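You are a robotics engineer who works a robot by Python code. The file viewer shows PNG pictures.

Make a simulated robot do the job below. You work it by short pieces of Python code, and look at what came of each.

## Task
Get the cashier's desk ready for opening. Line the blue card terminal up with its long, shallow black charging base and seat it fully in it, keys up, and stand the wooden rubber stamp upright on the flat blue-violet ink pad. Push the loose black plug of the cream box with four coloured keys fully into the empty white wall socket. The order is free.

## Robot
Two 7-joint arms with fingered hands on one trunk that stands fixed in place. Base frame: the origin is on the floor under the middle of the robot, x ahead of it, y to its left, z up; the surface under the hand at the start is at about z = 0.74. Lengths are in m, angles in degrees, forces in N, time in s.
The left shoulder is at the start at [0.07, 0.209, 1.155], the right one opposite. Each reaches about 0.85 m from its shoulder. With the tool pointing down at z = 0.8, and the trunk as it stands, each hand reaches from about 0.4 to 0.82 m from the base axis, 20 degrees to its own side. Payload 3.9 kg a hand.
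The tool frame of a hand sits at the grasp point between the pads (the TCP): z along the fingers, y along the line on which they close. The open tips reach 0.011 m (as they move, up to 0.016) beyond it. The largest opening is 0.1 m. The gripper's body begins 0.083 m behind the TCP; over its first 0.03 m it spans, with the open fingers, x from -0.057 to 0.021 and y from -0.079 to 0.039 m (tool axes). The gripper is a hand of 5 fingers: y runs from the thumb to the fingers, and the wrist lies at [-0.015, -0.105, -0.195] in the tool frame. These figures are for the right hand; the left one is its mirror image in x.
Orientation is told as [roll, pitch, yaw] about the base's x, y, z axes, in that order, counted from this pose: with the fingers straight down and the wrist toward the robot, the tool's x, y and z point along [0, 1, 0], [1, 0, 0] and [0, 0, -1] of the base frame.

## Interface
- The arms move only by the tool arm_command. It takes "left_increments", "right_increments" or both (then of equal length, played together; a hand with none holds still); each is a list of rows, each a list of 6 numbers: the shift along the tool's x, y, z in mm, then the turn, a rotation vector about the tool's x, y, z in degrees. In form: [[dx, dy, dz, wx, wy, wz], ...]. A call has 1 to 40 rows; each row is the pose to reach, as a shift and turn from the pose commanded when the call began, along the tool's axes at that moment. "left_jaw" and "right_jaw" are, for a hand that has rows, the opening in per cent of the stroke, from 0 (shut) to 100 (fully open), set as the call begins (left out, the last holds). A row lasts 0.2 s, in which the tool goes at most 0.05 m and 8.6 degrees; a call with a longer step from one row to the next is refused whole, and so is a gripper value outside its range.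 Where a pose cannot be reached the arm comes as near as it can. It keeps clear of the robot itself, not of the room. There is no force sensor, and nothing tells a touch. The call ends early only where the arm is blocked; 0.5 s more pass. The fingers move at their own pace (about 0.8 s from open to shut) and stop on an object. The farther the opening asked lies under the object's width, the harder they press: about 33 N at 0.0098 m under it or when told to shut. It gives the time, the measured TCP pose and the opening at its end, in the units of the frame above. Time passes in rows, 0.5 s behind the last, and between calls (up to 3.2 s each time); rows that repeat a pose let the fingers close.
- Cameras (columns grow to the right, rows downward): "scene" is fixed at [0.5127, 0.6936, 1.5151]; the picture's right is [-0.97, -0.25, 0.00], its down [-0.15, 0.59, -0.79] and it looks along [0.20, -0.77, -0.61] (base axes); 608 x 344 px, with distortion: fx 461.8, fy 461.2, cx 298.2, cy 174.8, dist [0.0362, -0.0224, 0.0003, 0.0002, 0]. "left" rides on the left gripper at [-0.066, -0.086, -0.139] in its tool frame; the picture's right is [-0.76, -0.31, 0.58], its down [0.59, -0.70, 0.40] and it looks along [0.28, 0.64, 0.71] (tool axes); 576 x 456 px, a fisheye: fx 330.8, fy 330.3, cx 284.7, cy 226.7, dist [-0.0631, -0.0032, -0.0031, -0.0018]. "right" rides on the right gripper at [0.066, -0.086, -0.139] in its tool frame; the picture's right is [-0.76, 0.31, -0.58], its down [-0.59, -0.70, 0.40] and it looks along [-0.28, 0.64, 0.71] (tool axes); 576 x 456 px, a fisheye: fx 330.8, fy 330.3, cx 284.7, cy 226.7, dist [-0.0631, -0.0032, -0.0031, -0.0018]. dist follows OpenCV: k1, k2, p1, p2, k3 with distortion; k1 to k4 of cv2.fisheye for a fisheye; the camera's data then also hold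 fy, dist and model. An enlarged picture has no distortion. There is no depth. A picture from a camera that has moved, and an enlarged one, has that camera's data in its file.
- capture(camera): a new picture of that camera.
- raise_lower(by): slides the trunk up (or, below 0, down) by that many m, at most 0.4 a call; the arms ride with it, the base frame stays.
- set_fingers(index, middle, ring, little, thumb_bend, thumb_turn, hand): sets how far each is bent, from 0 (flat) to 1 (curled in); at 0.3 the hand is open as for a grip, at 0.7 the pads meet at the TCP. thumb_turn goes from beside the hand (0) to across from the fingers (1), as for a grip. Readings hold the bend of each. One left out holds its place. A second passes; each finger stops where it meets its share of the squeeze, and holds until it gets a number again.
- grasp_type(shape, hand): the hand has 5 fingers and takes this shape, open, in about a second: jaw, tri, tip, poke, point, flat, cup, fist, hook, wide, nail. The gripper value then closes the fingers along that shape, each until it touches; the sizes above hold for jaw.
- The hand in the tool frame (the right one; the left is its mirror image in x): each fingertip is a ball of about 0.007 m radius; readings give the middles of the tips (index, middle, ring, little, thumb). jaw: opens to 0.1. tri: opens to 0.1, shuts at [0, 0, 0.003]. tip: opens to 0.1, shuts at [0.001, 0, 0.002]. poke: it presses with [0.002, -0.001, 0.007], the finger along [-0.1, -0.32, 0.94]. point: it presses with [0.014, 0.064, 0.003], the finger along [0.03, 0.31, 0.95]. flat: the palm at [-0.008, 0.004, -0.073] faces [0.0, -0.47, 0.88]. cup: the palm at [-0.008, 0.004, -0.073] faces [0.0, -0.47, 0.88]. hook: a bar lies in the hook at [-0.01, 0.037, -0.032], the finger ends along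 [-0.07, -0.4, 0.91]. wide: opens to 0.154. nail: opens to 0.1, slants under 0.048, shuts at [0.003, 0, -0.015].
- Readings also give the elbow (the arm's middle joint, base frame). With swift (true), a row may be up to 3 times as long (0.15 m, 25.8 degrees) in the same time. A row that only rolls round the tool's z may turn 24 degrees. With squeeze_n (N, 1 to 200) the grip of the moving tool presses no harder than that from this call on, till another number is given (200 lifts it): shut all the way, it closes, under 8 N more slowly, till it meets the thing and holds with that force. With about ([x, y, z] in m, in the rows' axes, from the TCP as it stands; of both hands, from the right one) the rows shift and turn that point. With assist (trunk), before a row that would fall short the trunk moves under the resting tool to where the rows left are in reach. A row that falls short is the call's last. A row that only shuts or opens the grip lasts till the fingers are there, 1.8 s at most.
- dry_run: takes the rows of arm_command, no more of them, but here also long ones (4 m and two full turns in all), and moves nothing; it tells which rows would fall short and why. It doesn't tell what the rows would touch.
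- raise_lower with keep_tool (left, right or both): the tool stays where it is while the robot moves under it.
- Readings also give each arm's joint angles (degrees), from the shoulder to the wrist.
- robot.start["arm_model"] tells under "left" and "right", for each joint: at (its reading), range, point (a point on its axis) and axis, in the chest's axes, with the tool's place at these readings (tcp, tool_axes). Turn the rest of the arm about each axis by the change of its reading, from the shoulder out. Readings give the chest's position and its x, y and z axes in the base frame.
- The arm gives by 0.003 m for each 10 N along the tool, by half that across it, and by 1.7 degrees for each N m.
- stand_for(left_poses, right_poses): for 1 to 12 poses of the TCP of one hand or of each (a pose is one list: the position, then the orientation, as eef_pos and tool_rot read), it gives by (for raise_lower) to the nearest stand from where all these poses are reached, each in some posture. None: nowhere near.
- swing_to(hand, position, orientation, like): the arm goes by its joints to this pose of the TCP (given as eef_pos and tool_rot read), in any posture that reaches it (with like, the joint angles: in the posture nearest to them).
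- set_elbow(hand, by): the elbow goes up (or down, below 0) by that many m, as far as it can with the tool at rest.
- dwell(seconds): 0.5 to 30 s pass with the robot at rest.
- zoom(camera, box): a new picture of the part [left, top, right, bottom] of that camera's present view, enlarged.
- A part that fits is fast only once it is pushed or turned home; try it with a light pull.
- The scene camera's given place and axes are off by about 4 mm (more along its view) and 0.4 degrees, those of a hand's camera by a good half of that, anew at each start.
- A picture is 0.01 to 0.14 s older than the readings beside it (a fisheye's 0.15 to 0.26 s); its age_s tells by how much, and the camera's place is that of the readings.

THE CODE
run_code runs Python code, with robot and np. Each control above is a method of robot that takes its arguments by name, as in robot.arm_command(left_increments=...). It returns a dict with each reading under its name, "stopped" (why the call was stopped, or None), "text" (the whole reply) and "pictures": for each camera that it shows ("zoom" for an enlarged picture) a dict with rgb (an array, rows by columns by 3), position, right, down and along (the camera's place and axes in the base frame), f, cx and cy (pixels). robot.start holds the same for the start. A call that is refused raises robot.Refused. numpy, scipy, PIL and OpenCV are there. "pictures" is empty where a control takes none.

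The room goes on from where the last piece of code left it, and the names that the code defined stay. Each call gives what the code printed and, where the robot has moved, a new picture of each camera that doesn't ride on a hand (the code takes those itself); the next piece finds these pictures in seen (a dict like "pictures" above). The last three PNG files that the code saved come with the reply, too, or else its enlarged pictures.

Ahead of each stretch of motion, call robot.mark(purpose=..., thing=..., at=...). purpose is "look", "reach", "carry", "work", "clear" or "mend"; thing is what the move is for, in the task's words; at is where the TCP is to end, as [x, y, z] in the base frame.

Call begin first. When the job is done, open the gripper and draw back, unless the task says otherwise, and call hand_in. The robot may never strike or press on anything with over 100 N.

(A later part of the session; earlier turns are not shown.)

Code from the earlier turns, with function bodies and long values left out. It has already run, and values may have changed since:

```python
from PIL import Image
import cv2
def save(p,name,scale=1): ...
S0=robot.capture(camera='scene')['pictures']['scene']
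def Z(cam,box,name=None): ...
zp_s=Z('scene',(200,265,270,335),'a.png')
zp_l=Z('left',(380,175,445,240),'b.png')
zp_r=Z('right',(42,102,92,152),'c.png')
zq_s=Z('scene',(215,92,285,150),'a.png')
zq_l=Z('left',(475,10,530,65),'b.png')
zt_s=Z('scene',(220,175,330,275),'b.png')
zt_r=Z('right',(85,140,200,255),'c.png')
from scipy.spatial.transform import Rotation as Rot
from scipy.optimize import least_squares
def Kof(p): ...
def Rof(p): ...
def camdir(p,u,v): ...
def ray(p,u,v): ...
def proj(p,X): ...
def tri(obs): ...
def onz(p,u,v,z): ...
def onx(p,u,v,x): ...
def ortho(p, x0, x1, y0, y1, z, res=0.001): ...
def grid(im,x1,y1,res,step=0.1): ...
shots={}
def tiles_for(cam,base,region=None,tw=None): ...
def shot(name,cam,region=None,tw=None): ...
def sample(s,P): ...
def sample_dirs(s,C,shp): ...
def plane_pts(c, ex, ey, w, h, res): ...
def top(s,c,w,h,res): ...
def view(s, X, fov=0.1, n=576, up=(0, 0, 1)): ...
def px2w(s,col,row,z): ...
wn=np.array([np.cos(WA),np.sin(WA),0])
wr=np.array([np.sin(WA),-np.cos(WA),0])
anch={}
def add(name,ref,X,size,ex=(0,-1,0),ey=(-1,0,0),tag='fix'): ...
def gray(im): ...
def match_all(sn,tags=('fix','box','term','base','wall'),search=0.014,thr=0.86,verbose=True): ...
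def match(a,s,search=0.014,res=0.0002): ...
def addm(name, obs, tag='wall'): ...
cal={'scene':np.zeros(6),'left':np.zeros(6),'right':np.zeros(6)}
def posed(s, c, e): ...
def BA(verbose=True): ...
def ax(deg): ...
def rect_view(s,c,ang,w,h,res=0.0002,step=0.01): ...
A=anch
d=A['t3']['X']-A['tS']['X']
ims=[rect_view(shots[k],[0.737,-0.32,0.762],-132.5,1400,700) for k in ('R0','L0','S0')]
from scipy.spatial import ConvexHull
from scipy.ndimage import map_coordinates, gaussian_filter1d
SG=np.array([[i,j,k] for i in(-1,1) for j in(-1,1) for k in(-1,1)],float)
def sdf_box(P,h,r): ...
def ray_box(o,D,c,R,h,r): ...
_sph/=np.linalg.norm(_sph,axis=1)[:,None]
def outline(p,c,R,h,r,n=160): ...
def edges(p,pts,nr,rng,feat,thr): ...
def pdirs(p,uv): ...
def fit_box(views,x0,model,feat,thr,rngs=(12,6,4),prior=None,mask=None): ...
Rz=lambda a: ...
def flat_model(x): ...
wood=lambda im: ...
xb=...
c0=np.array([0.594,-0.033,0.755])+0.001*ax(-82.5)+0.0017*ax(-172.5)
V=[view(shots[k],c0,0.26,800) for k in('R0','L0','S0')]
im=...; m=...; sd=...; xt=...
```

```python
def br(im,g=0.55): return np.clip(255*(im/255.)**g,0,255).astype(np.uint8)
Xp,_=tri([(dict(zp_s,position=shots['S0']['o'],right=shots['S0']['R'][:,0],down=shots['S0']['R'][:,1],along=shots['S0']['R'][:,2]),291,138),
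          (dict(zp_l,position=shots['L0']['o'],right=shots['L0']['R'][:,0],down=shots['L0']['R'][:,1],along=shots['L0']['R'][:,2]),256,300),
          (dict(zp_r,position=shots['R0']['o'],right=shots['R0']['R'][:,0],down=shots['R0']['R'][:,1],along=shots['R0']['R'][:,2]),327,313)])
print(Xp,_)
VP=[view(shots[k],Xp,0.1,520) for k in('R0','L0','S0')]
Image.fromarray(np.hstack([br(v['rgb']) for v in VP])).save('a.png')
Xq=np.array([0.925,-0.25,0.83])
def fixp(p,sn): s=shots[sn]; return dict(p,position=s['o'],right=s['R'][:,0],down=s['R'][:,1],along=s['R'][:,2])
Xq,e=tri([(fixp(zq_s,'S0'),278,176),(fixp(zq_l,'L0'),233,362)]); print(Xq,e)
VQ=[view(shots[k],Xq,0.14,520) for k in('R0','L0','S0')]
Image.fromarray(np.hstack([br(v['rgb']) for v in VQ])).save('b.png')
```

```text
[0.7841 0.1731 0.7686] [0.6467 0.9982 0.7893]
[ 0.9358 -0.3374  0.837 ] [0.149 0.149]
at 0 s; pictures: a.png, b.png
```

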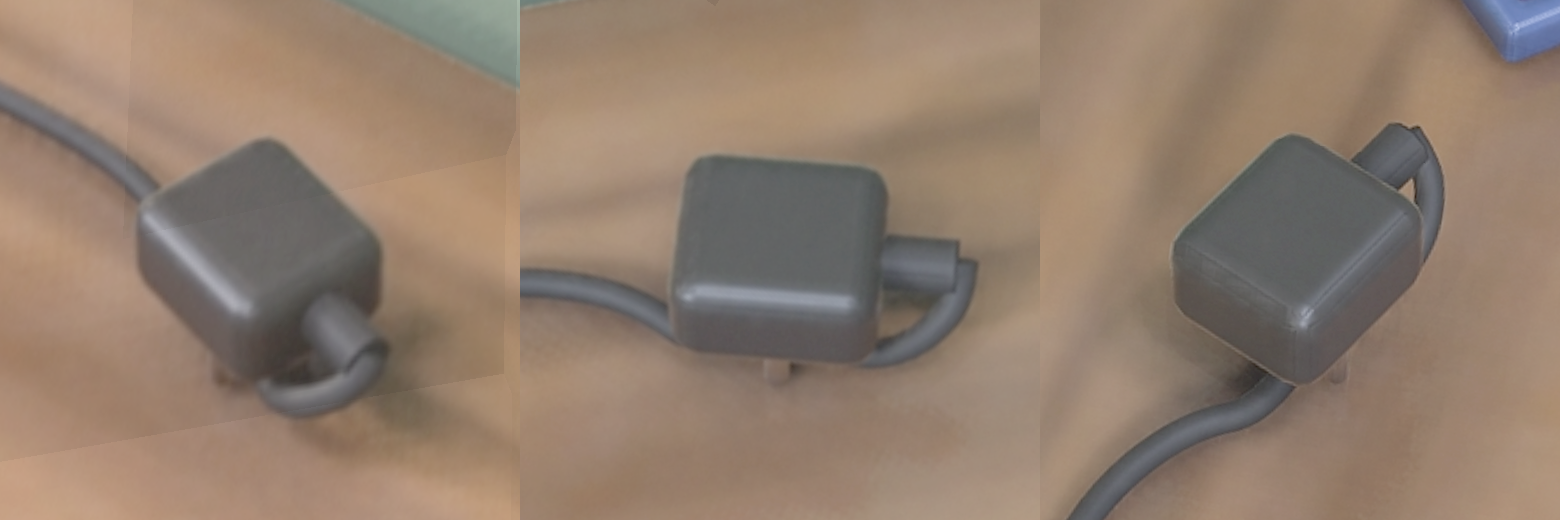

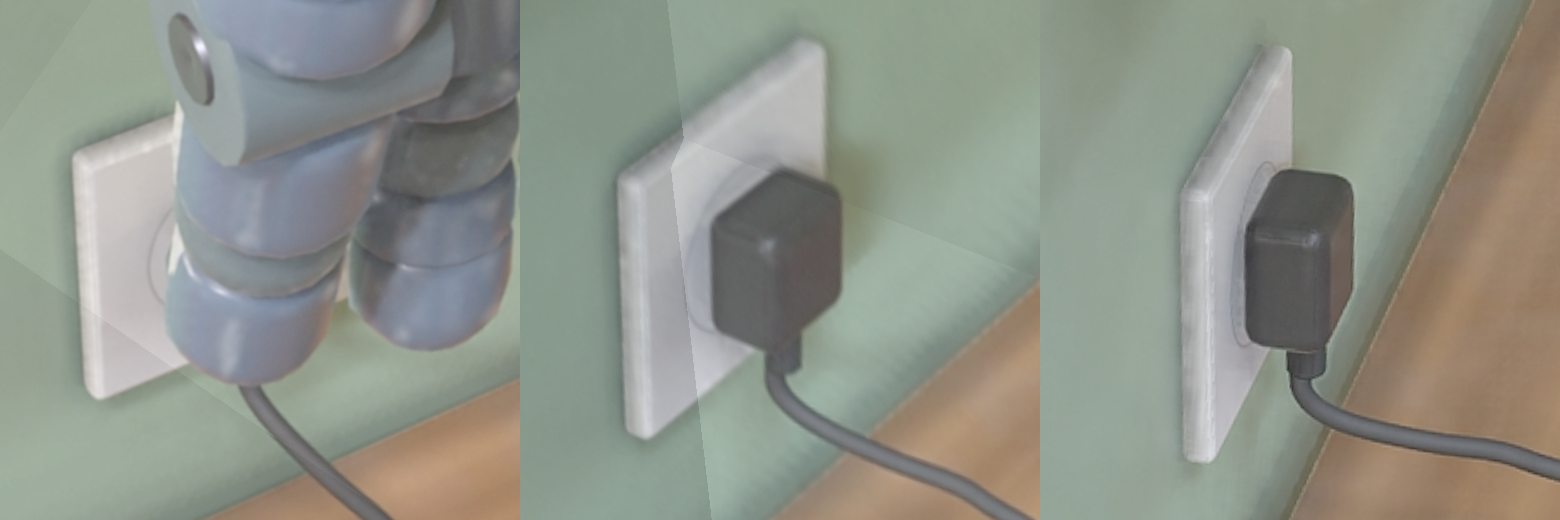

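```python
# plug frame: x = toward cord exit, y = across the pins, z = from pins to back
def plug_model(x):
    R=Rot.from_euler('ZYX',x[3:6],degrees=True).as_matrix()
    return np.array(x[:3])/1000,R,np.array(x[6:9])/2000,x[9]/1000
VP=[view(shots[k],Xp,0.1,500) for k in('R0','L0','S0')]
best=None
for pitch in(0,12,24):
    x,sd,m,im=fit_box(VP,[784.1,173.1,768.6,-100,pitch,0,40,38,24,4],plug_model,wood,1.5,rngs=(22,12,6,4),prior=lambda x:np.array([(x[9]-4)/1.0]))
    print(x,sd,m)
    if best is None or m<best[2]: best=(x,sd,m,im)
xp=best[0]; Image.fromarray(best[3]).save('a.png')
```

```text
[ 784.4336  173.6901  769.7233 -102.6771   -2.9199   -1.1104   37.9484   34.632    24.0681    5.5399] [0.0487 0.0492 0.077  0.2522 0.4931 0.6229 0.1798 0.2039 0.2623 0.299 ] 0.22175208452720466
[ 784.4483  173.6778  769.7109 -102.7734   -3.0543   -1.3663   37.9388   34.6534   23.9777    5.4798] [0.0502 0.0484 0.0793 0.2527 0.4977 0.6556 0.181  0.2061 0.2717 0.3087] 0.22196366260436412
[ 784.4242  173.6956  769.7341 -102.6996   -2.9313   -1.0246   37.9979   34.6464   24.0413    5.5542] [0.0478 0.047  0.0772 0.2466 0.4788 0.6099 0.1743 0.1967 0.2578 0.2872] 0.21128137345541048
at 0 s; pictures: a.png
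```

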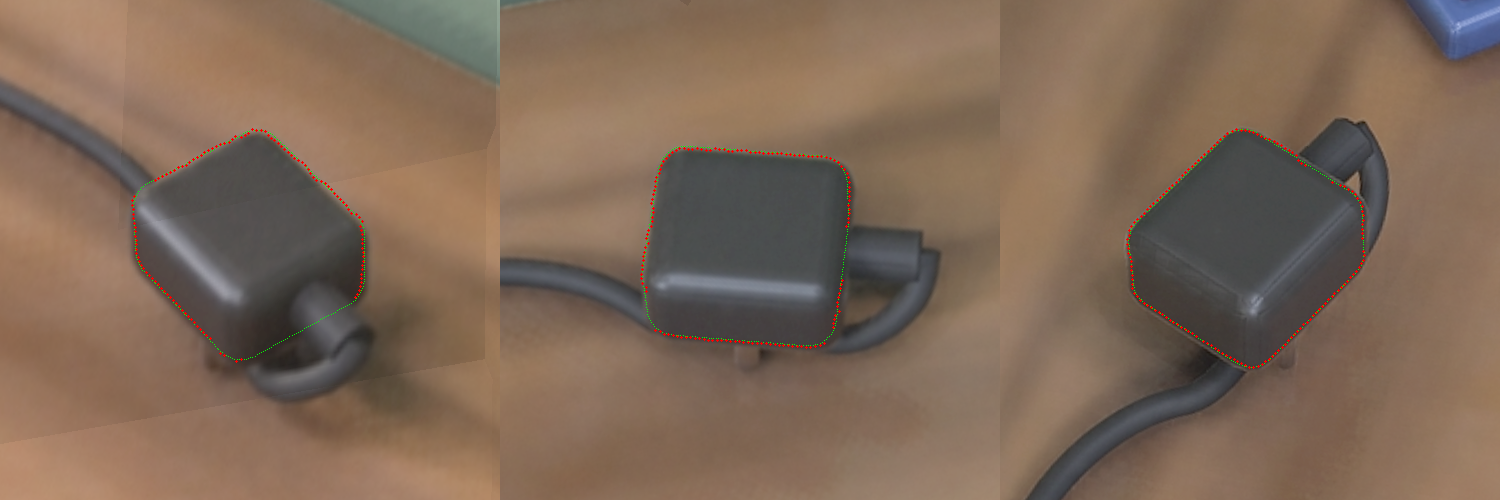

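```python
Xk,e=tri([(fixp(zt_s,'S0'),327,50),(fixp(zt_r,'R0'),480,370)]); print('knob',Xk,e)
VS=[view(shots[k],Xk-[0,0,0.028],0.11,500) for k in('R0','L0','S0')]
stampf=lambda im:-(im.sum(-1))/3
padf=wood
pc=np.mean([tri([(fixp(zt_s,'S0'),*a),(fixp(zt_r,'R0'),*b)])[0] for a,b in(((275,192),(285,280)),((331,239),(147,300)),((220,307),(75,126)),((165,252),(215,119)))],axis=0); print('pad',pc)
V=[view(shots[k],pc,0.15,500) for k in('R0','L0','S0')]
xpad,sd,m,im=fit_box(V,[pc[0]*1000,pc[1]*1000,738,54,100,70,14,3],flat_model,wood,3,rngs=(20,8,4),prior=lambda x:np.array([(x[2]-737.6)/0.3]))
print(xpad,sd,m); Image.fromarray(im).save('b.png')
Image.fromarray(np.hstack([br(v['rgb'],0.8) for v in VS])).save('a.png')
ims=[rect_view(shots[k],[Xk[0],Xk[1],0.757],54,500,400) for k in ('R0','L0','S0')]
Image.fromarray(np.hstack(ims)).save('c.png')
```

```text
knob [ 0.7678 -0.1204  0.7999] [0.7304 0.7304]
pad [0.7797 0.0263 0.7505]
[779.2105  26.549  737.2073  54.7956 100.9573  70.8935  13.0573   4.0832] [0.0381 0.0297 0.1942 0.0428 0.1054 0.1125 0.3592 0.272 ] 0.08481600172768541
at 0 s; pictures: b.png, a.png, c.png
```

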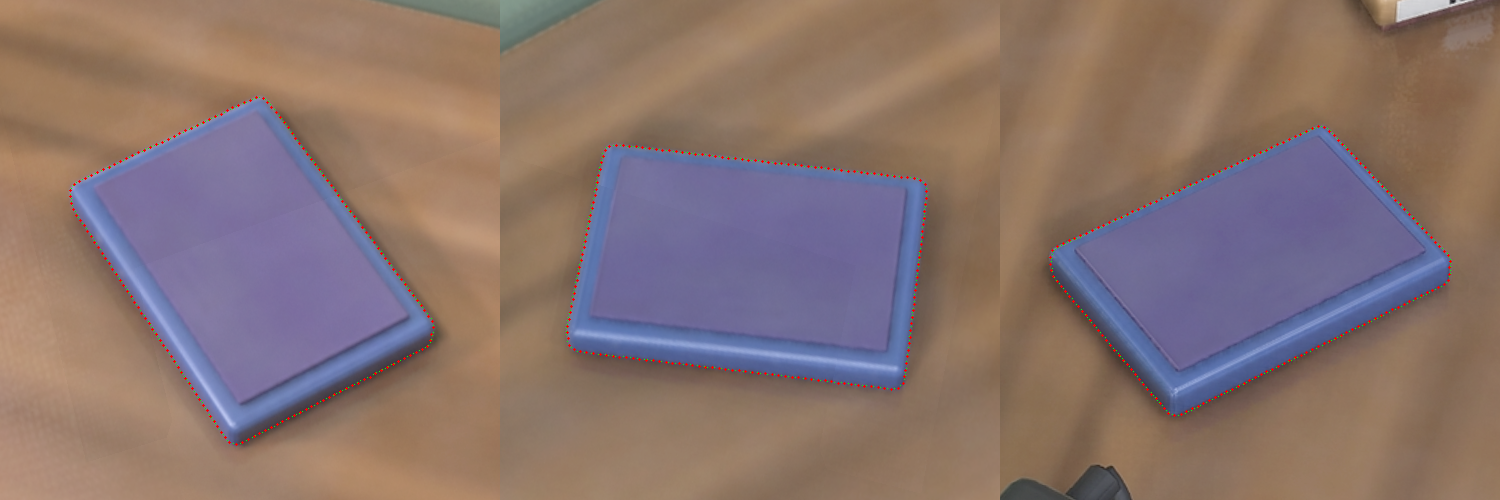

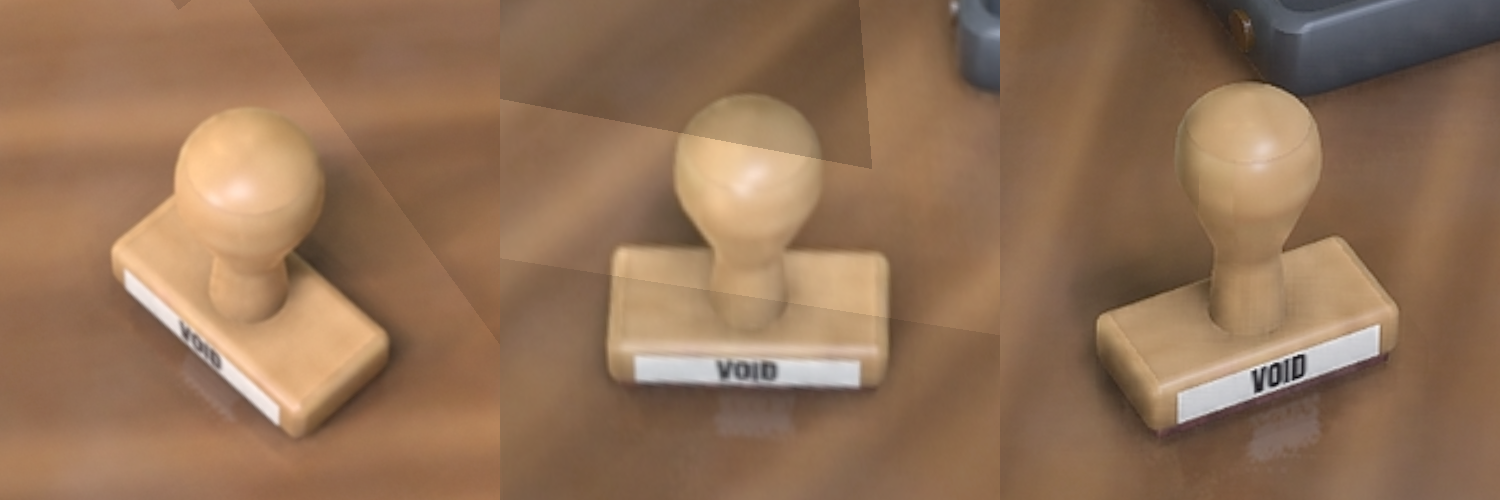

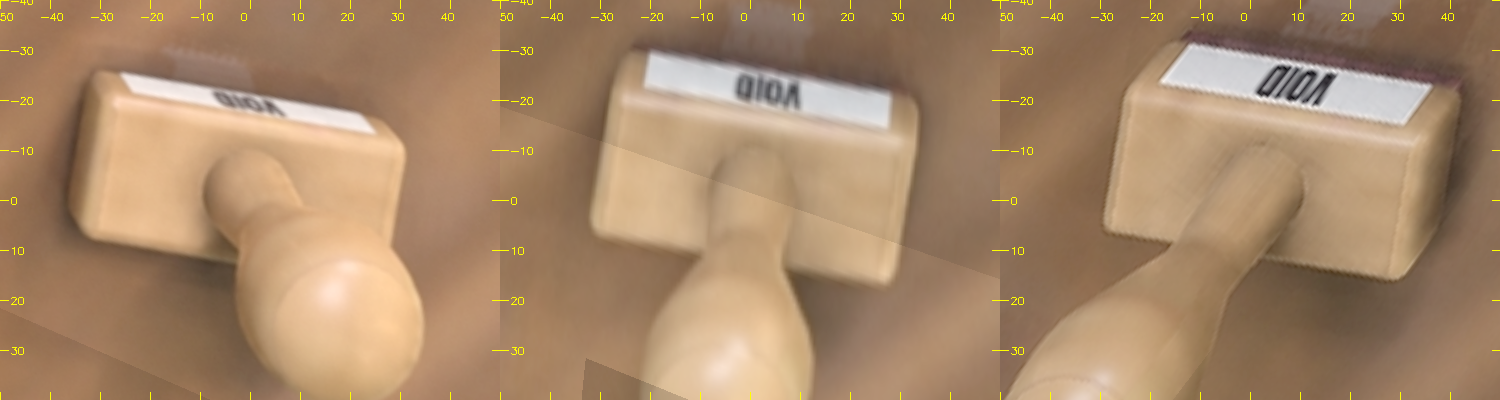

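```python
AM=robot.start['arm_model']
R0t=np.array([[0,1,0],[1,0,0],[0,0,-1.]]).T
def rpy2R(r): return Rot.from_euler('xyz',r,degrees=True).as_matrix()@R0t
def R2rpy(R): return Rot.from_matrix(R@R0t.T).as_euler('xyz',degrees=True)
def fk(h,q,cz=1.157,allp=False):
    m=AM[h]; R=np.eye(3); t=np.zeros(3); pts=[]
    for i in range(7):
        a=np.array(m['axis'][i]); a=a/np.linalg.norm(a); p=np.array(m['point'][i]); pts.append(R@p+t+[0,0,cz])
        Ri=Rot.from_rotvec(a*np.radians(q[i]-m['at'][i])).as_matrix()
        t=t+R@(p-Ri@p); R=R@Ri
    P=R@np.array(m['tcp'])+t+[0,0,cz]; RT=R@np.array(m['tool_axes']).T
    return (P,RT,np.array(pts)) if allp else (P,RT)
def ik(h,P,R,q0,cz,w=0.02):
    lim=np.array(AM[h]['range']); q0=np.clip(q0,lim[:,0]+.1,lim[:,1]-.1)
    def f(q):
        p,r=fk(h,q,cz); return np.r_[(p-P)*1000,np.degrees(Rot.from_matrix(r@R.T).as_rotvec())*3,w*(q-q0)]
    s=least_squares(f,q0,bounds=(lim[:,0],lim[:,1])); return s.x,np.linalg.norm(s.fun[:6])
def Ry_t(a): return Rot.from_euler('y',a,degrees=True).as_matrix()
def Rx_t(a): return Rot.from_euler('x',a,degrees=True).as_matrix()
def ori(yaw,tilt=0,lean=0): # tilt: fingers swing toward tool +y; lean: about the closing line, fingers swing toward tool +x
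    return Rz(yaw)@R0t@Rx_t(-tilt)@Ry_t(lean)
print(R2rpy(ori(0,20)),ori(0,20)[:,2])
sock=(anch['h1']['X']+anch['h2']['X'])/2; print(sock)
Rplug=Rz(-102.7)   # x cord, y across, z back
Rfin=np.array([[0,0,-1.],np.cross(-wn,[0,0,-1.]),-wn]).T
Rfin_up=Rfin@Rz(180)
for name,Rf in(('down',Rfin),('up',Rfin_up)):
  for lean in(-30,-20,0,20,30):
    Rg=ori(-12.7,0,lean); Rt=Rf@Rplug.T@Rg
    Pg=np.array([0.7844,0.1737,0.778]); Pt=sock-0.02*wn
    wg=Pg+Rg@[0.015,-0.105,-0.195]; wt=Pt+Rt@[0.015,-0.105,-0.195]
    print(name,lean,'z',Rt[:,2].round(2),'x',Rt[:,0].round(2),'wrist pick',wg,np.hypot(*(wg[:2]-[.07,.209])).round(3),'wrist fin',wt,np.hypot(*(wt[:2]-[.07,.209])).round(3),'cam',Pt+Rt@[-0.066,-0.086,-0.139])
```

```text
[  0. -20.   0.] [ 0.342   0.     -0.9397]
[0.8676 0.2649 0.8389]
down -30 z [ 0.86  0.11 -0.5 ] x [0.5  0.06 0.87] wrist pick [0.7063 0.3046 0.9394] 0.643 wrist fin [0.6748 0.347  0.9494] 0.62 cam [0.685  0.3291 0.8512]
down -20 z [ 0.93  0.11 -0.34] x [0.34 0.04 0.94] wrist pick [0.6997 0.2756 0.9561] 0.633 wrist fin [0.6581 0.345  0.9197] 0.604 cam [0.6852 0.3292 0.8244]
down 0 z [0.99 0.12 0.  ] x [ 0. -0.  1.] wrist pick [0.6853 0.2114 0.973 ] 0.615 wrist fin [0.6414 0.3429 0.8539] 0.587 cam [0.6993 0.3309 0.7729]
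down 20 z [0.93 0.11 0.34] x [-0.34 -0.04  0.94] wrist pick [0.6704 0.1455 0.9664] 0.604 wrist fin [0.648  0.3437 0.7863] 0.593 cam [0.73   0.3347 0.7293]
down 30 z [0.86 0.11 0.5 ] x [-0.5  -0.06  0.87] wrist pick [0.6634 0.1143 0.9544] 0.601 wrist fin [0.6599 0.3452 0.7544] 0.605 cam [0.7505 0.3372 0.7122]
up -30 z [0.86 0.11 0.5 ] x [ 0.5   0.06 -0.87] wrist pick [0.7063 0.3046 0.9394] 0.643 wrist fin [0.7004 0.1386 0.7284] 0.634 cam [0.706  0.1584 0.8265]
up -20 z [0.93 0.11 0.34] x [ 0.34  0.04 -0.94] wrist pick [0.6997 0.2756 0.9561] 0.633 wrist fin [0.6837 0.1365 0.7581] 0.618 cam [0.7062 0.1584 0.8534]
up 0 z [0.99 0.12 0.  ] x [-0.  0. -1.] wrist pick [0.6853 0.2114 0.973 ] 0.615 wrist fin [0.667  0.1345 0.8239] 0.602 cam [0.7202 0.1602 0.9049]
up 20 z [ 0.93  0.11 -0.34] x [-0.34 -0.04 -0.94] wrist pick [0.6704 0.1455 0.9664] 0.604 wrist fin [0.6736 0.1353 0.8915] 0.608 cam [0.751  0.1639 0.9484]
up 30 z [ 0.86  0.11 -0.5 ] x [-0.5  -0.06 -0.87] wrist pick [0.6634 0.1143 0.9544] 0.601 wrist fin [0.6855 0.1368 0.9234] 0.62 cam [0.7715 0.1665 0.9655]
at 0 s; pictures: none, as the robot has not moved
```

```python
q=np.array(AM['left']['at'])
for e in(2,10,15,20,25,30,40,50,60):
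    q2=q.copy(); q2[3]=e; P,R,pts=fk('left',q2,allp=True); print(e,np.linalg.norm(pts[5]-pts[1]).round(4),end='; ')
print()
def postures(h,P,R,cz,n=40,seed=0):
    rs=np.random.RandomState(seed); lim=np.array(AM[h]['range']); out=[]
    for i in range(n):
        q0=rs.uniform(lim[:,0],lim[:,1]); q,e=ik(h,P,R,q0,cz,w=0.002)
        if e<1: out.append(q)
    return np.array(sorted(out,key=lambda q:(q[5]>0,q[2])))
Rg=ori(-8,0,-18); Pg=np.array([0.7844,0.1737,0.778])
print(postures('left',Pg,Rg,0.96,24).round(0))
Rt=Rfin@Rplug.T@ori(-12.7,0,-18); Pt=sock-0.02*wn
print(postures('left',Pt,Rt,0.96,24).round(0))
print(robot.stand_for(left_poses=[list(Pg)+list(R2rpy(Rg)),list(Pt)+list(R2rpy(Rt))])['text'])
print(robot.stand_for(left_poses=[list(Pg)+list(R2rpy(ori(-12.7,0,-15)))])['text'])
print(robot.stand_for(left_poses=[list(Pg)+list(R2rpy(ori(-12.7,0,-20)))])['text'])
```

```text
2 0.6259; 10 0.6278; 15 0.6274; 20 0.6258; 25 0.6231; 30 0.6192; 40 0.6078; 50 0.5918; 60 0.5714; 
[[  78.   -3. -147.   25. -162.  -82.    8.]
 [  79.   -3. -145.   25. -164.  -82.    7.]
 [ 103.    8.   12.   25.   29.  -54.   -4.]
 [ 103.    8.   13.   25.   28.  -54.   -4.]
 [  99.   15.   47.   25.  -11.  -55.    6.]
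 [  98.   16.   51.   25.  -16.  -55.    7.]
 [  97.   16.   57.   25.  -22.  -56.    9.]
 [  78.   -3. -147.   25.  -29.   82.  140.]
 [  88.   -9.  -97.   25.  -73.   76.  133.]
 [ 101.   13.   34.   25.  155.   54.  154.]
 [  96.   17.   62.   25.  122.   57.  160.]
 [  94.   18.   70.   25.  113.   58.  160.]
 [  94.   18.   70.   25.  113.   58.  161.]
 [  80.   15.  136.   25.   46.   73.  158.]]
[[  82.  -10.  -98.   43. -164.  -76. -142.]
 [ 104.   29.   40.   43.   53.  -33. -172.]
 [  96.   34.   63.   43.   21.  -29. -160.]
 [  93.   35.   70.   43.   10.  -29. -155.]
 [  83.   36.   95.   43.  -23.  -31. -139.]
 [  81.   36.  100.   43.  -29.  -32. -136.]
 [  97.   -7.  -61.   43.  -54.   71.  -16.]
 [  99.   -6.  -55.   43.  -58.   70.  -18.]
 [ 109.   20.   14.   43. -115.   42.  -20.]
 [ 106.   26.   29.   43. -131.   36.  -15.]
 [ 104.   28.   37.   43. -140.   34.  -11.]
 [  87.   36.   87.   43.  152.   30.   21.]
 [  82.   36.   98.   43.  138.   31.   27.]
 [  80.   36.  102.   43.  132.   32.   29.]
 [  77.   35.  111.   43.  122.   34.   32.]
 [  76.   35.  115.   43.  117.   35.   33.]]
by: None
by: None
by: None
at 0 s; pictures: scene
```

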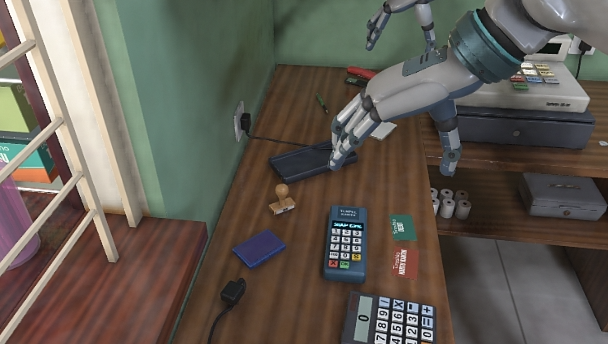

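```python
def SF(l=None,r=None):
    kw={}
    if l: kw['left_poses']=[[float(v) for v in list(P)+list(R2rpy(R))] for P,R in l]
    if r: kw['right_poses']=[[float(v) for v in list(P)+list(R2rpy(R))] for P,R in r]
    return robot.stand_for(**kw)['by']
def wd(P,R,h='left'):
    sgn=1 if h=='left' else -1
    w=P+R@[0.015*sgn,-0.105,-0.195]; return np.hypot(*(w[:2]-[.07,.209*sgn])).round(3),w[2].round(3)
for yaw,tilt,lean in[(-12.7,0,0),(-12.7,5,0),(-12.7,10,0),(-12.7,5,-15),(-12.7,10,-15),(-12.7,15,-15),(-5,0,-15),(0,0,-15),(-12.7,0,20)]:
    Rg=ori(yaw,tilt,lean); Rt=Rfin@Rplug.T@Rg
    print(yaw,tilt,lean,wd(Pg,Rg),SF([(Pg,Rg)]),wd(Pt,Rt),SF([(Pt,Rt)]))
```

```text
-12.7 0 0 (np.float64(0.615), np.float64(0.973)) None (np.float64(0.587), np.float64(0.854)) -0.3
-12.7 5 0 (np.float64(0.599), np.float64(0.963)) None (np.float64(0.599), np.float64(0.854)) None
-12.7 10 0 (np.float64(0.584), np.float64(0.952)) -0.2 (np.float64(0.612), np.float64(0.854)) None
-12.7 5 -15 (np.float64(0.613), np.float64(0.953)) None (np.float64(0.609), np.float64(0.904)) None
-12.7 10 -15 (np.float64(0.599), np.float64(0.941)) None (np.float64(0.622), np.float64(0.904)) None
-12.7 15 -15 (np.float64(0.586), np.float64(0.929)) -0.2 (np.float64(0.637), np.float64(0.904)) None
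-5 0 -15 (np.float64(0.617), np.float64(0.962)) None (np.float64(0.598), np.float64(0.889)) None
0 0 -15 (np.float64(0.61), np.float64(0.962)) None (np.float64(0.599), np.float64(0.879)) None
-12.7 0 20 (np.float64(0.604), np.float64(0.966)) None (np.float64(0.593), np.float64(0.786)) -0.4
at 0 s; pictures: scene
```

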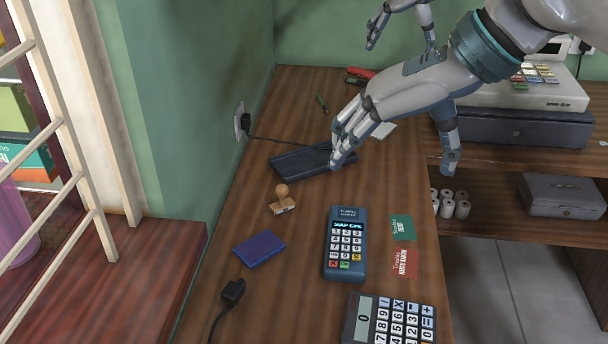

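```python
last=robot.start
def pose(h,r=None):
    r=r or last; return np.array(r[h+'_eef_pos'],float),rpy2R(r[h+'_tool_rot'])
def rows_from(P0,R0,poses):
    return [[float(v) for v in np.r_[R0.T@(P-P0)*1000,np.degrees(Rot.from_matrix(R0.T@R).as_rotvec())]] for P,R in poses]
P0,R0_=pose('right')
ps=[(P0+np.array([d,0,-0.15]),R0_) for d in np.arange(0.17,0.27,0.005)]
r=robot.dry_run(right_increments=rows_from(P0,R0_,ps)); print(r['text']); print({k:v for k,v in r.items() if k not in('text','pictures')})
for i,(P,R) in enumerate(ps): print(i+1,np.linalg.norm(P+R@[-0.015,-0.105,-0.195]-[.07,-.209,1.157]).round(4),end='; ')
```

```text
right hand would fall short: row 16, 17, 18, 19, 20 (row 16: joint 7 at its end (1 is at the shoulder); short by 0.006 m and 0.0 degrees; no clear posture reaches the last pose from here; it does with the tool turned by [21.0, -21.0, 0.0] degrees about the base axes; with assist the robot looks for a place from which the rows are in reach)
right fingertips at the last pose, as now bent (base frame): [[0.862, -0.18, 1.001], [0.864, -0.197, 0.997], [0.864, -0.214, 1.001], [0.86, -0.229, 1.022], [0.749, -0.186, 0.998]]
{'stopped': None, 'right hand would fall short': 'row 16, 17, 18, 19, 20 (row 16: joint 7 at its end (1 is at the shoulder); short by 0.006 m and 0.0 degrees; no clear posture reaches the last pose from here; it does with the tool turned by [21.0, -21.0, 0.0] degrees about the base axes; with assist the robot looks for a place from which the rows are in reach)', 'right fingertips at the last pose, as now bent (base frame)': [[0.862, -0.18, 1.001], [0.864, -0.197, 0.997], [0.864, -0.214, 1.001], [0.86, -0.229, 1.022], [0.749, -0.186, 0.998]]}
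1 0.5383; 2 0.5433; 3 0.5483; 4 0.5533; 5 0.5583; 6 0.5632; 7 0.5682; 8 0.5732; 9 0.5782; 10 0.5832; 11 0.5882; 12 0.5932; 13 0.5982; 14 0.6032; 15 0.6081; 16 0.6131; 17 0.6181; 18 0.6231; 19 0.6281; 20 0.6331;
at 0 s; pictures: scene
```

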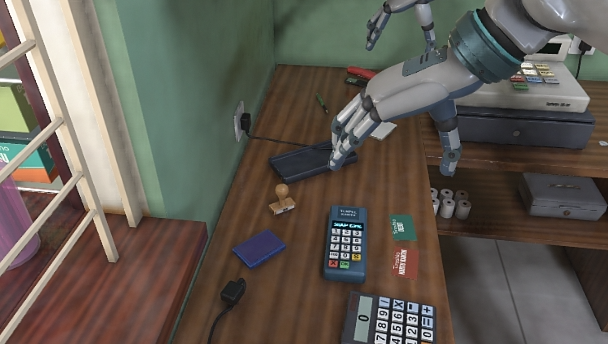

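```python
def wdist(P,R,h,cz=1.157):
    sgn=1 if h=='left' else -1
    return np.linalg.norm(P+R@[0.015*sgn,-0.105,-0.195]-[.07,.209*sgn,cz])
for yaw in(40,-30):
    R=ori(yaw,10); Pw=lambda D:np.array([.07+D,-.209,1.157])-R@[-0.015,-0.105,-0.195]
    Ds=np.arange(0.590,0.632,0.003)
    r=robot.dry_run(right_increments=rows_from(P0,R0_,[(Pw(D),R) for D in Ds])); print(yaw,r['text'][:420]); print(Ds)
```

```text
40 right hand would fall short: row 1, 2, 3, 4, 5, 6, 7, 8, 9, 10, 11, 12, 13, 14, 15 (row 1: joint 7 at its end (1 is at the shoulder); short by 0.118 m and 17.0 degrees; no clear posture reaches the last pose from here; it does with the tool turned by [-2.0, -30.0, -4.0] degrees about the base axes; with assist the robot looks for a place from which the rows are in reach)
right fingertips at the last pose, as now bent
[0.59  0.593 0.596 0.599 0.602 0.605 0.608 0.611 0.614 0.617 0.62  0.623 0.626 0.629 0.632]
-30 right hand would fall short: row 15 (row 15: the arm is stretched; short by 0.004 m and 0.0 degrees; no clear posture reaches the last pose from here; it does with the tool turned by [7.0, -29.0, 4.0] degrees about the base axes; with assist the robot looks for a place from which the rows are in reach)
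right fingertips at the last pose, as now bent (base frame): [[0.878, -0.287, 0.992], [0.872, -0.303, 0.989], [0.863
[0.59  0.593 0.596 0.599 0.602 0.605 0.608 0.611 0.614 0.617 0.62  0.623 0.626 0.629 0.632]
at 0 s; pictures: scene
```

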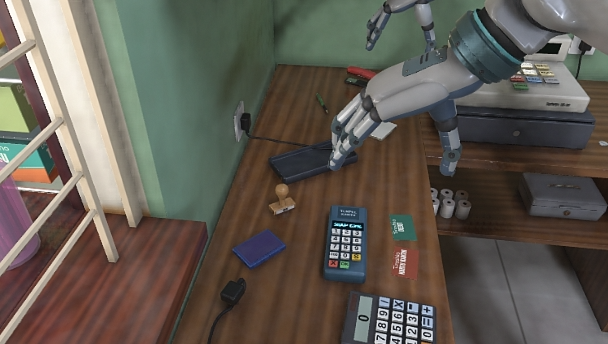

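```python
print(proj(S0,[shots['R0']['o'],shots['L0']['o']]))
a=Z('scene',(310,0,608,180)); save(a,'a.png',2)
b=Z('scene',(440,0,608,96)); save(b,'b.png',1.5)
```

```text
[[457.9309  -8.8282]
 [508.7852  18.5049]]
at 0 s; pictures: a.png, b.png
```

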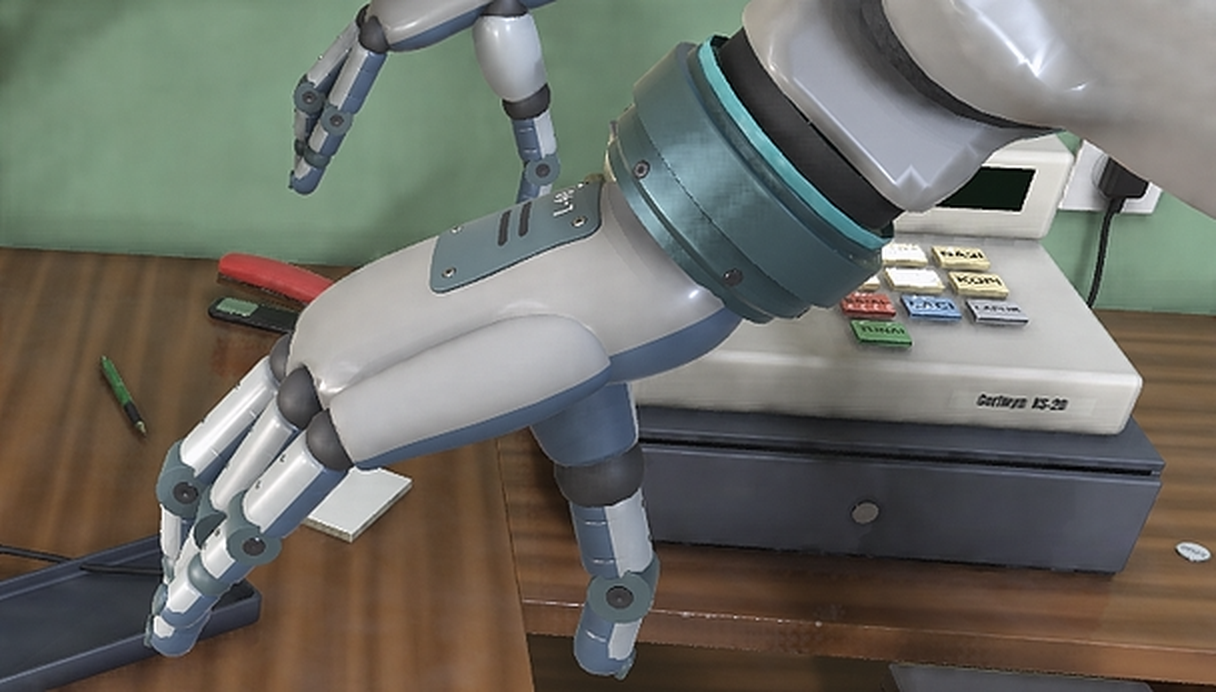

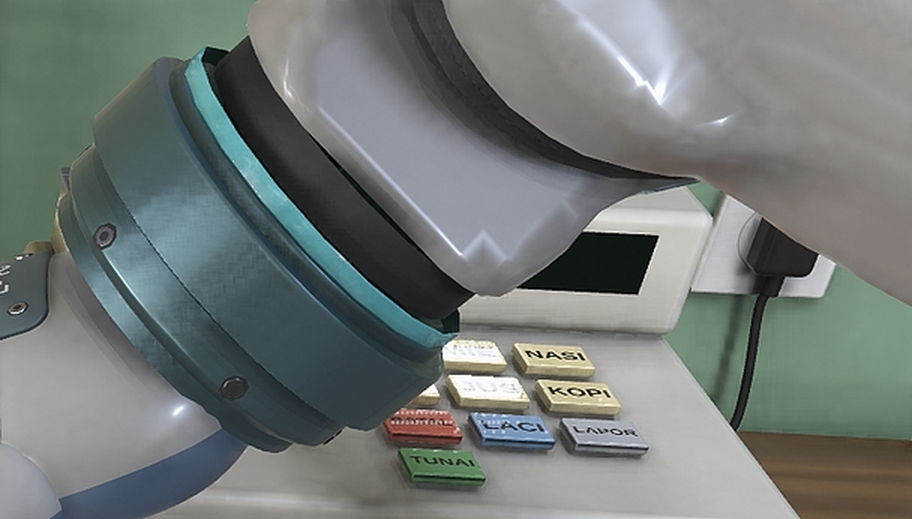

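```python
Pterm=np.array([xt[0],xt[1],763])/1000; Rterm=ori(xt[3]+90)
Pbase=np.array([xb[0],xb[1],776])/1000; Rbase=ori(xb[3]+90)
for cz in(0.95,1.0):
    q=np.array(AM['right']['at'])
    for nm,P,R in(('above',Pterm+[0,0,.06],Rterm),('term',Pterm,Rterm),('lift',Pterm+[0,0,.1],Rterm),('overbase',Pbase+[0,0,.06],Rbase),('base',Pbase,Rbase)):
        q,e=ik('right',P,R,q,cz); print(cz,nm,q.round(0),round(e,2),wdist(P,R,'right',cz).round(3),'elbow',fk('right',q,cz,True)[2][3])
```

```text
0.95 above [ 131.   26.   53.  100.   73.   59. -130.] 0.01 0.45 elbow [ 0.2854 -0.3154  1.1117]
0.95 term [ 125.   25.   50.  101.   65.   54. -121.] 0.0 0.445 elbow [ 0.302  -0.3113  1.0898]
0.95 lift [ 133.   27.   56.   98.   77.   63. -136.] 0.01 0.458 elbow [ 0.2772 -0.3184  1.1201]
0.95 overbase [ 117.   24.   43.   50.   75.   78. -132.] 0.02 0.592 elbow [ 0.3211 -0.3076  1.0552]
0.95 base [ 113.   25.   43.   53.   73.   73. -125.] 0.0 0.587 elbow [ 0.327  -0.3131  1.0334]
1.0 above [ 125.   26.   52.  101.   66.   56. -123.] 0.01 0.445 elbow [ 0.3003 -0.315   1.1399]
1.0 term [ 119.   25.   49.  101.   57.   52. -114.] 0.0 0.447 elbow [ 0.3172 -0.3086  1.1133]
1.0 lift [ 128.   28.   55.  100.   70.   60. -129.] 0.01 0.449 elbow [ 0.2912 -0.3207  1.1498]
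1.0 overbase [ 113.   26.   45.   52.   71.   75. -127.] 0.02 0.588 elbow [ 0.3258 -0.3152  1.0845]
1.0 base [ 107.   26.   45.   52.   69.   69. -121.] 0.0 0.587 elbow [ 0.3331 -0.3152  1.058 ]
at 0 s; pictures: none, as the robot has not moved
```

```python
from scipy.spatial.transform import Slerp
from scipy.interpolate import PchipInterpolator
def path(P0,R0,wps,v=0.035,w=6.5,nmin=2,ease=True):
    Ps=np.array([P0]+[p for p,_ in wps]); rv=np.array([np.zeros(3)]+[Rot.from_matrix(R0.T@r).as_rotvec() for _,r in wps])
    seg=np.maximum(np.maximum(np.linalg.norm(np.diff(Ps,axis=0),axis=1)/v,np.degrees(np.linalg.norm(np.diff(rv,axis=0),axis=1))/w),1e-3)
    s=np.r_[0,np.cumsum(seg)]
    fP=PchipInterpolator(s,Ps); fR=PchipInterpolator(s,rv)
    n=max(nmin,int(np.ceil(s[-1]))+(1 if ease else 0))
    while True:
        vel=np.ones(n)
        if ease and n>=3: vel[0]=0.6; vel[-1]=0.45
        t=np.cumsum(vel)/vel.sum()*s[-1]
        out=[(fP(u),R0@Rot.from_rotvec(fR(u)).as_matrix()) for u in t]
        al=[(P0,R0)]+out
        ok=all(np.linalg.norm(a[0]-b[0])<0.048 and np.degrees(Rot.from_matrix(a[1].T@b[1]).magnitude())<8.3 for a,b in zip(al,al[1:]))
        if ok: return out
        n+=1
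def show(r,h):
    print('t',r['time'],'stopped',r['stopped'],'|',h,r[h+'_eef_pos'],r[h+'_tool_rot'],'open',r[h+'_opening'],'q',r[h+'_joint angles'],'elbow',r[h+'_elbow'],'chest',r['chest position'])
    print('  tips',r[h+'_fingertips'],'bend',r[h+'_bend'])
def upd(r):
    global last; last=r; return r
def go(h,wps,jaw=None,dry=False,hold=0,v=0.035,w=6.5,ease=True,frm=None,**kw):
    P0,R0=frm or pose(h); ps=path(P0,R0,wps,v,w,ease=ease); ps=ps+[ps[-1]]*hold
    a={h+'_increments':rows_from(P0,R0,ps)}
    if dry: r=robot.dry_run(**a); print(len(ps),'rows:',r['text'][:600]); return ps
    if jaw is not None: a[h+'_jaw']=jaw
    r=upd(robot.arm_command(**a,**kw)); show(r,h)
    P,R=pose(h); print('  rows',len(ps),'err mm',((P-wps[-1][0])*1000).round(1),'deg',np.degrees(Rot.from_matrix(R@wps[-1][1].T).as_rotvec()).round(2))
    extra_txt=[l for l in r['text'].split('\n') if not l.startswith(('left_','right_','time','trunk','chest'))]
    if extra_txt: print('  ',extra_txt)
    return r
def mark(p,t,at): robot.mark(purpose=p,thing=t,at=[round(float(v),4) for v in at])
mark('reach','blue card terminal',Pterm)
r=upd(robot.raise_lower(by=-0.2)); show(r,'right'); show(r,'left')
Pab=Pterm+[0,0,0.055]
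ps=go('right',[(Pab+[-0.012,-0.035,0.04],ori(6)),(Pab,Rterm)],dry=True)
```

```text
t 3.1 stopped None | right [0.5414, -0.1856, 0.9511] [0.0, 0.0, 0.1] open 0.1001 q [155.1, 49.4, 45.1, 109.1, 80.0, 74.7, -151.0] elbow [0.1743, -0.4154, 1.1318] chest [-0.0003, -0.0013, 0.9555]
  tips [[0.0061, 0.0548, -0.0007], [-0.0116, 0.0575, 0.0041], [-0.0275, 0.0573, -0.0007], [-0.044, 0.0528, -0.0216], [0.0001, -0.0584, 0.0037]] bend [0.3, 0.3, 0.3, 0.3, 0.3, 0.98]
t 3.1 stopped None | left [0.5136, 0.2771, 1.0194] [0.0, 0.0, 0.2] open 0.0999 q [165.6, 60.4, 43.1, 103.7, 79.1, 88.8, -172.4] elbow [0.1305, 0.4524, 1.1087] chest [-0.0003, -0.0013, 0.9555]
  tips [[-0.0058, 0.0546, 0.0008], [0.0107, 0.0565, 0.0036], [0.0275, 0.0584, -0.0009], [0.0433, 0.0545, -0.0208], [0.0003, -0.058, 0.0035]] bend [0.3, 0.3, 0.3, 0.3, 0.3, 0.98]
7 rows: every row is in reach
right fingertips at the last pose, as now bent (base frame): [[0.647, -0.022, 0.817], [0.651, -0.039, 0.813], [0.653, -0.055, 0.817], [0.651, -0.071, 0.838], [0.535, -0.042, 0.814]]
at 3 s; pictures: scene
```

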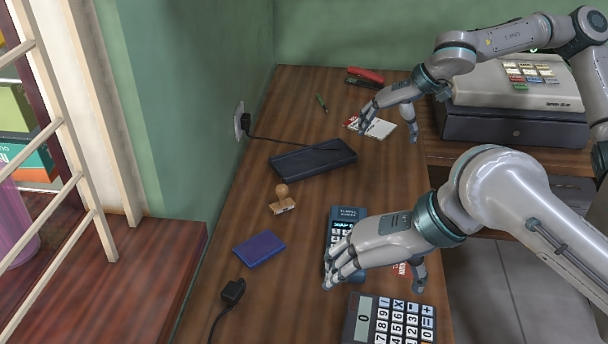

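```python
def shot2(name,cam,region=None,tw=110):
    s=shot(name,cam,region,tw); s['read']=dict(last); s['read'].pop('pictures',None)
    s['o'],s['R']=posed(s,cal[cam],np.zeros(6)); return s
shot2('S1','scene',(170,10,500,344),120); shot2('L1','left'); shot2('R1','right')
a=Z('scene',(400,20,500,110)); save(a,'a.png',1.5)
print(proj(a,[shots['R1']['o']])*1.5)
save(shots['L1']['base'],'b.png',1.5); save(shots['R1']['base'],'c.png',1.5)
```

```text
[[368.2183 470.7142]]
at 3 s; pictures: a.png, b.png, c.png
```

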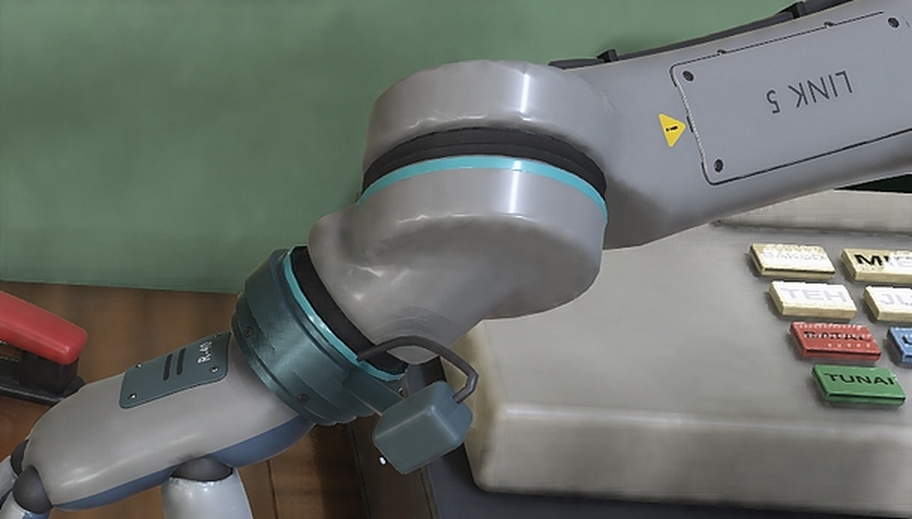

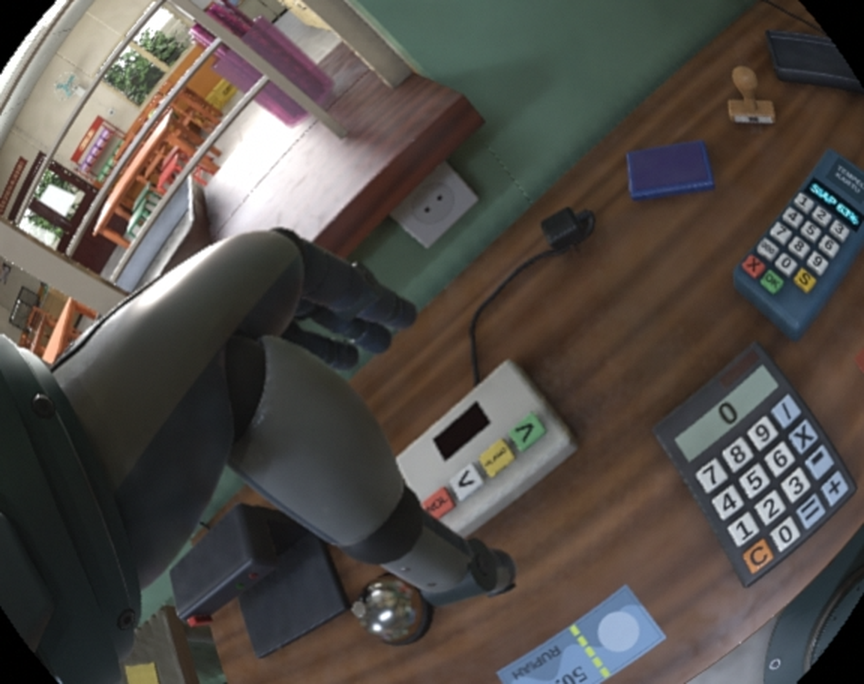

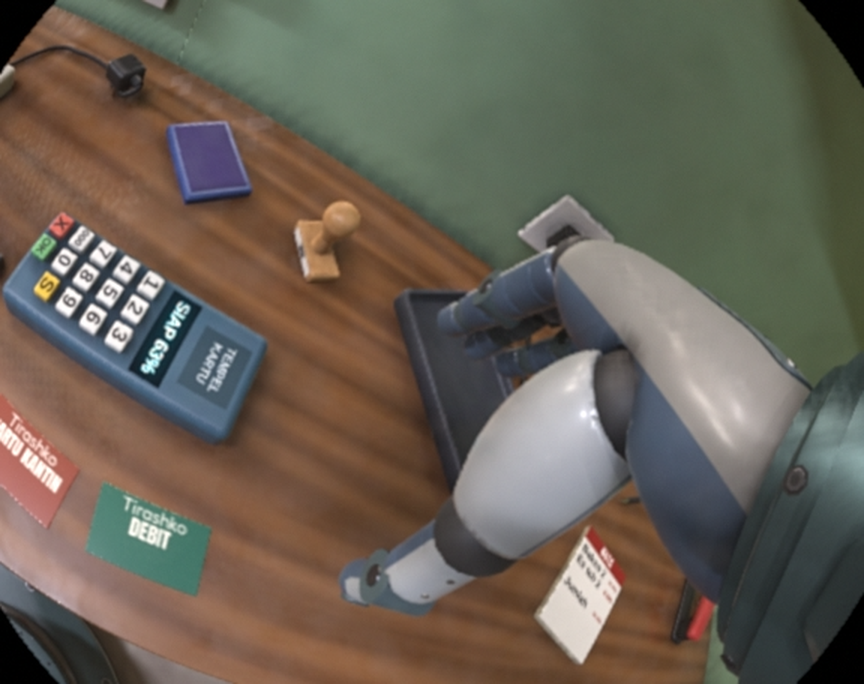

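```python
for k in ('L1','R1'): match_all(k,search=0.008,thr=0.88)
BA()
for k in ('S0','L0','R0','L1','R1'): match_all(k,search=0.003,thr=0.88,verbose=False)
BA()
sock=(anch['h1']['X']+anch['h2']['X'])/2
def wall_view(s,c,w,h,res): return sample(s,plane_pts(c,wr,[0,0,-1],w,h,res))
Image.fromarray(np.hstack([br(wall_view(shots[k],sock,500,500,0.00022),0.8) for k in('L1','L0','R0')])).save('a.png')
print(sock,anch['kartu']['X'],anch['disp1']['X'])
```

```text
L1 kartu 0.99 (1.1,0.9); disp1 1.00 (1.4,0.0); disp2 1.00 (1.4,0.3); tempel 0.99 (1.6,0.1); tX 0.99 (0.6,0.3); tOK 0.99 (0.7,0.4); tS 0.99 (0.8,0.5); t1 0.99 (1.1,0.1); t3 0.98 (1.2,0.4); t8 0.99 (0.9,0.3); c0 0.98 (0.3,0.8); c9 0.99 (0.4,0.9); c/ 1.00 (0.4,0.9); cX 0.99 (0.5,1.0); c+ 1.00 (0.5,1.2); c7 1.00 (0.2,0.9); c00 0.99 (0.3,1.2); c5 0.98 (0.3,1.0); b< 1.00 (-0.3,0.9); bU 0.97 (3.5,4.7); b> 0.97 (3.4,4.5); bd 1.00 (-0.1,1.0); note 0.89 (3.6,4.6); gold 0.95 (2.8,-0.4)
R1 kartu 0.99 (-0.8,-1.1); kantin 0.99 (-0.8,-1.1); disp1 0.99 (-1.1,-1.2); disp2 0.99 (-1.0,-1.1); tempel 0.99 (-1.0,-1.2); tX 0.96 (-1.2,-1.1); tOK 0.92 (-1.1,-1.0); tS 0.92 (-1.1,-1.1); t1 0.92 (-1.1,-1.1); t3 0.95 (-1.0,-1.1); t8 0.93 (-1.1,-1.1); debit 0.99 (-0.8,-1.2); gc1 0.98 (-3.0,-2.3); rc2 0.97 (-2.3,-2.8)
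scene [-1.57  1.97 -1.91 -0.32 -0.25 -0.24] sd [2.04 1.89 2.13 0.1  0.12 0.13]
left [ 2.86 -1.5  -3.2  -0.11 -0.07  0.1 ] sd [1.47 1.43 1.77 0.12 0.11 0.11]
right [-1.52 -1.88 -2.14 -0.02  0.14  0.14] sd [1.47 1.5  1.91 0.12 0.12 0.11]
rms mm 0.136 cost 16.1 worst [('R0', 'sillB', np.float64(0.8)), ('R0', 'sillT', np.float64(0.57)), ('S0', 'sillB', np.float64(0.48)), ('L0', 'sillB', np.float64(0.46)), ('L0', 'sillT', np.float64(0.41)), ('S0', 'sillT', np.float64(0.39))]
  S0 [-0.  0. -0. -0. -0. -0.] 22
  L0 [-0.08  0.06 -0.47 -0.03  0.04 -0.03] 29
  R0 [-0.31 -0.31  0.27  0.05  0.01  0.02] 23
  L1 [ 0.2  -0.12  0.42  0.02 -0.05  0.04] 24
  R1 [ 0.25  0.23 -0.31 -0.05 -0.   -0.01] 14
scene [-1.59  1.94 -1.91 -0.32 -0.25 -0.24] sd [2.04 1.89 2.13 0.1  0.12 0.13]
left [ 2.86 -1.49 -3.21 -0.11 -0.07  0.1 ] sd [1.47 1.43 1.77 0.12 0.11 0.11]
right [-1.52 -1.88 -2.13 -0.02  0.14  0.14] sd [1.47 1.5  1.91 0.12 0.12 0.11]
rms mm 0.135 cost 15.8 worst [('R0', 'sillB', np.float64(0.8)), ('R0', 'sillT', np.float64(0.57)), ('S0', 'sillB', np.float64(0.48)), ('L0', 'sillB', np.float64(0.46)), ('L0', 'sillT', np.float64(0.41)), ('S0', 'sillT', np.float64(0.39))]
  S0 [-0.  0. -0. -0. -0. -0.] 22
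  L0 [-0.08  0.06 -0.47 -0.03  0.04 -0.03] 29
  R0 [-0.31 -0.31  0.27  0.05  0.01  0.02] 23
  L1 [ 0.19 -0.12  0.41  0.02 -0.05  0.04] 24
  R1 [ 0.25  0.23 -0.31 -0.05 -0.   -0.01] 14
[0.8661 0.2653 0.8405] [ 0.4677 -0.0063  0.7399] [ 0.6149 -0.0639  0.7734]
at 3 s; pictures: a.png
```

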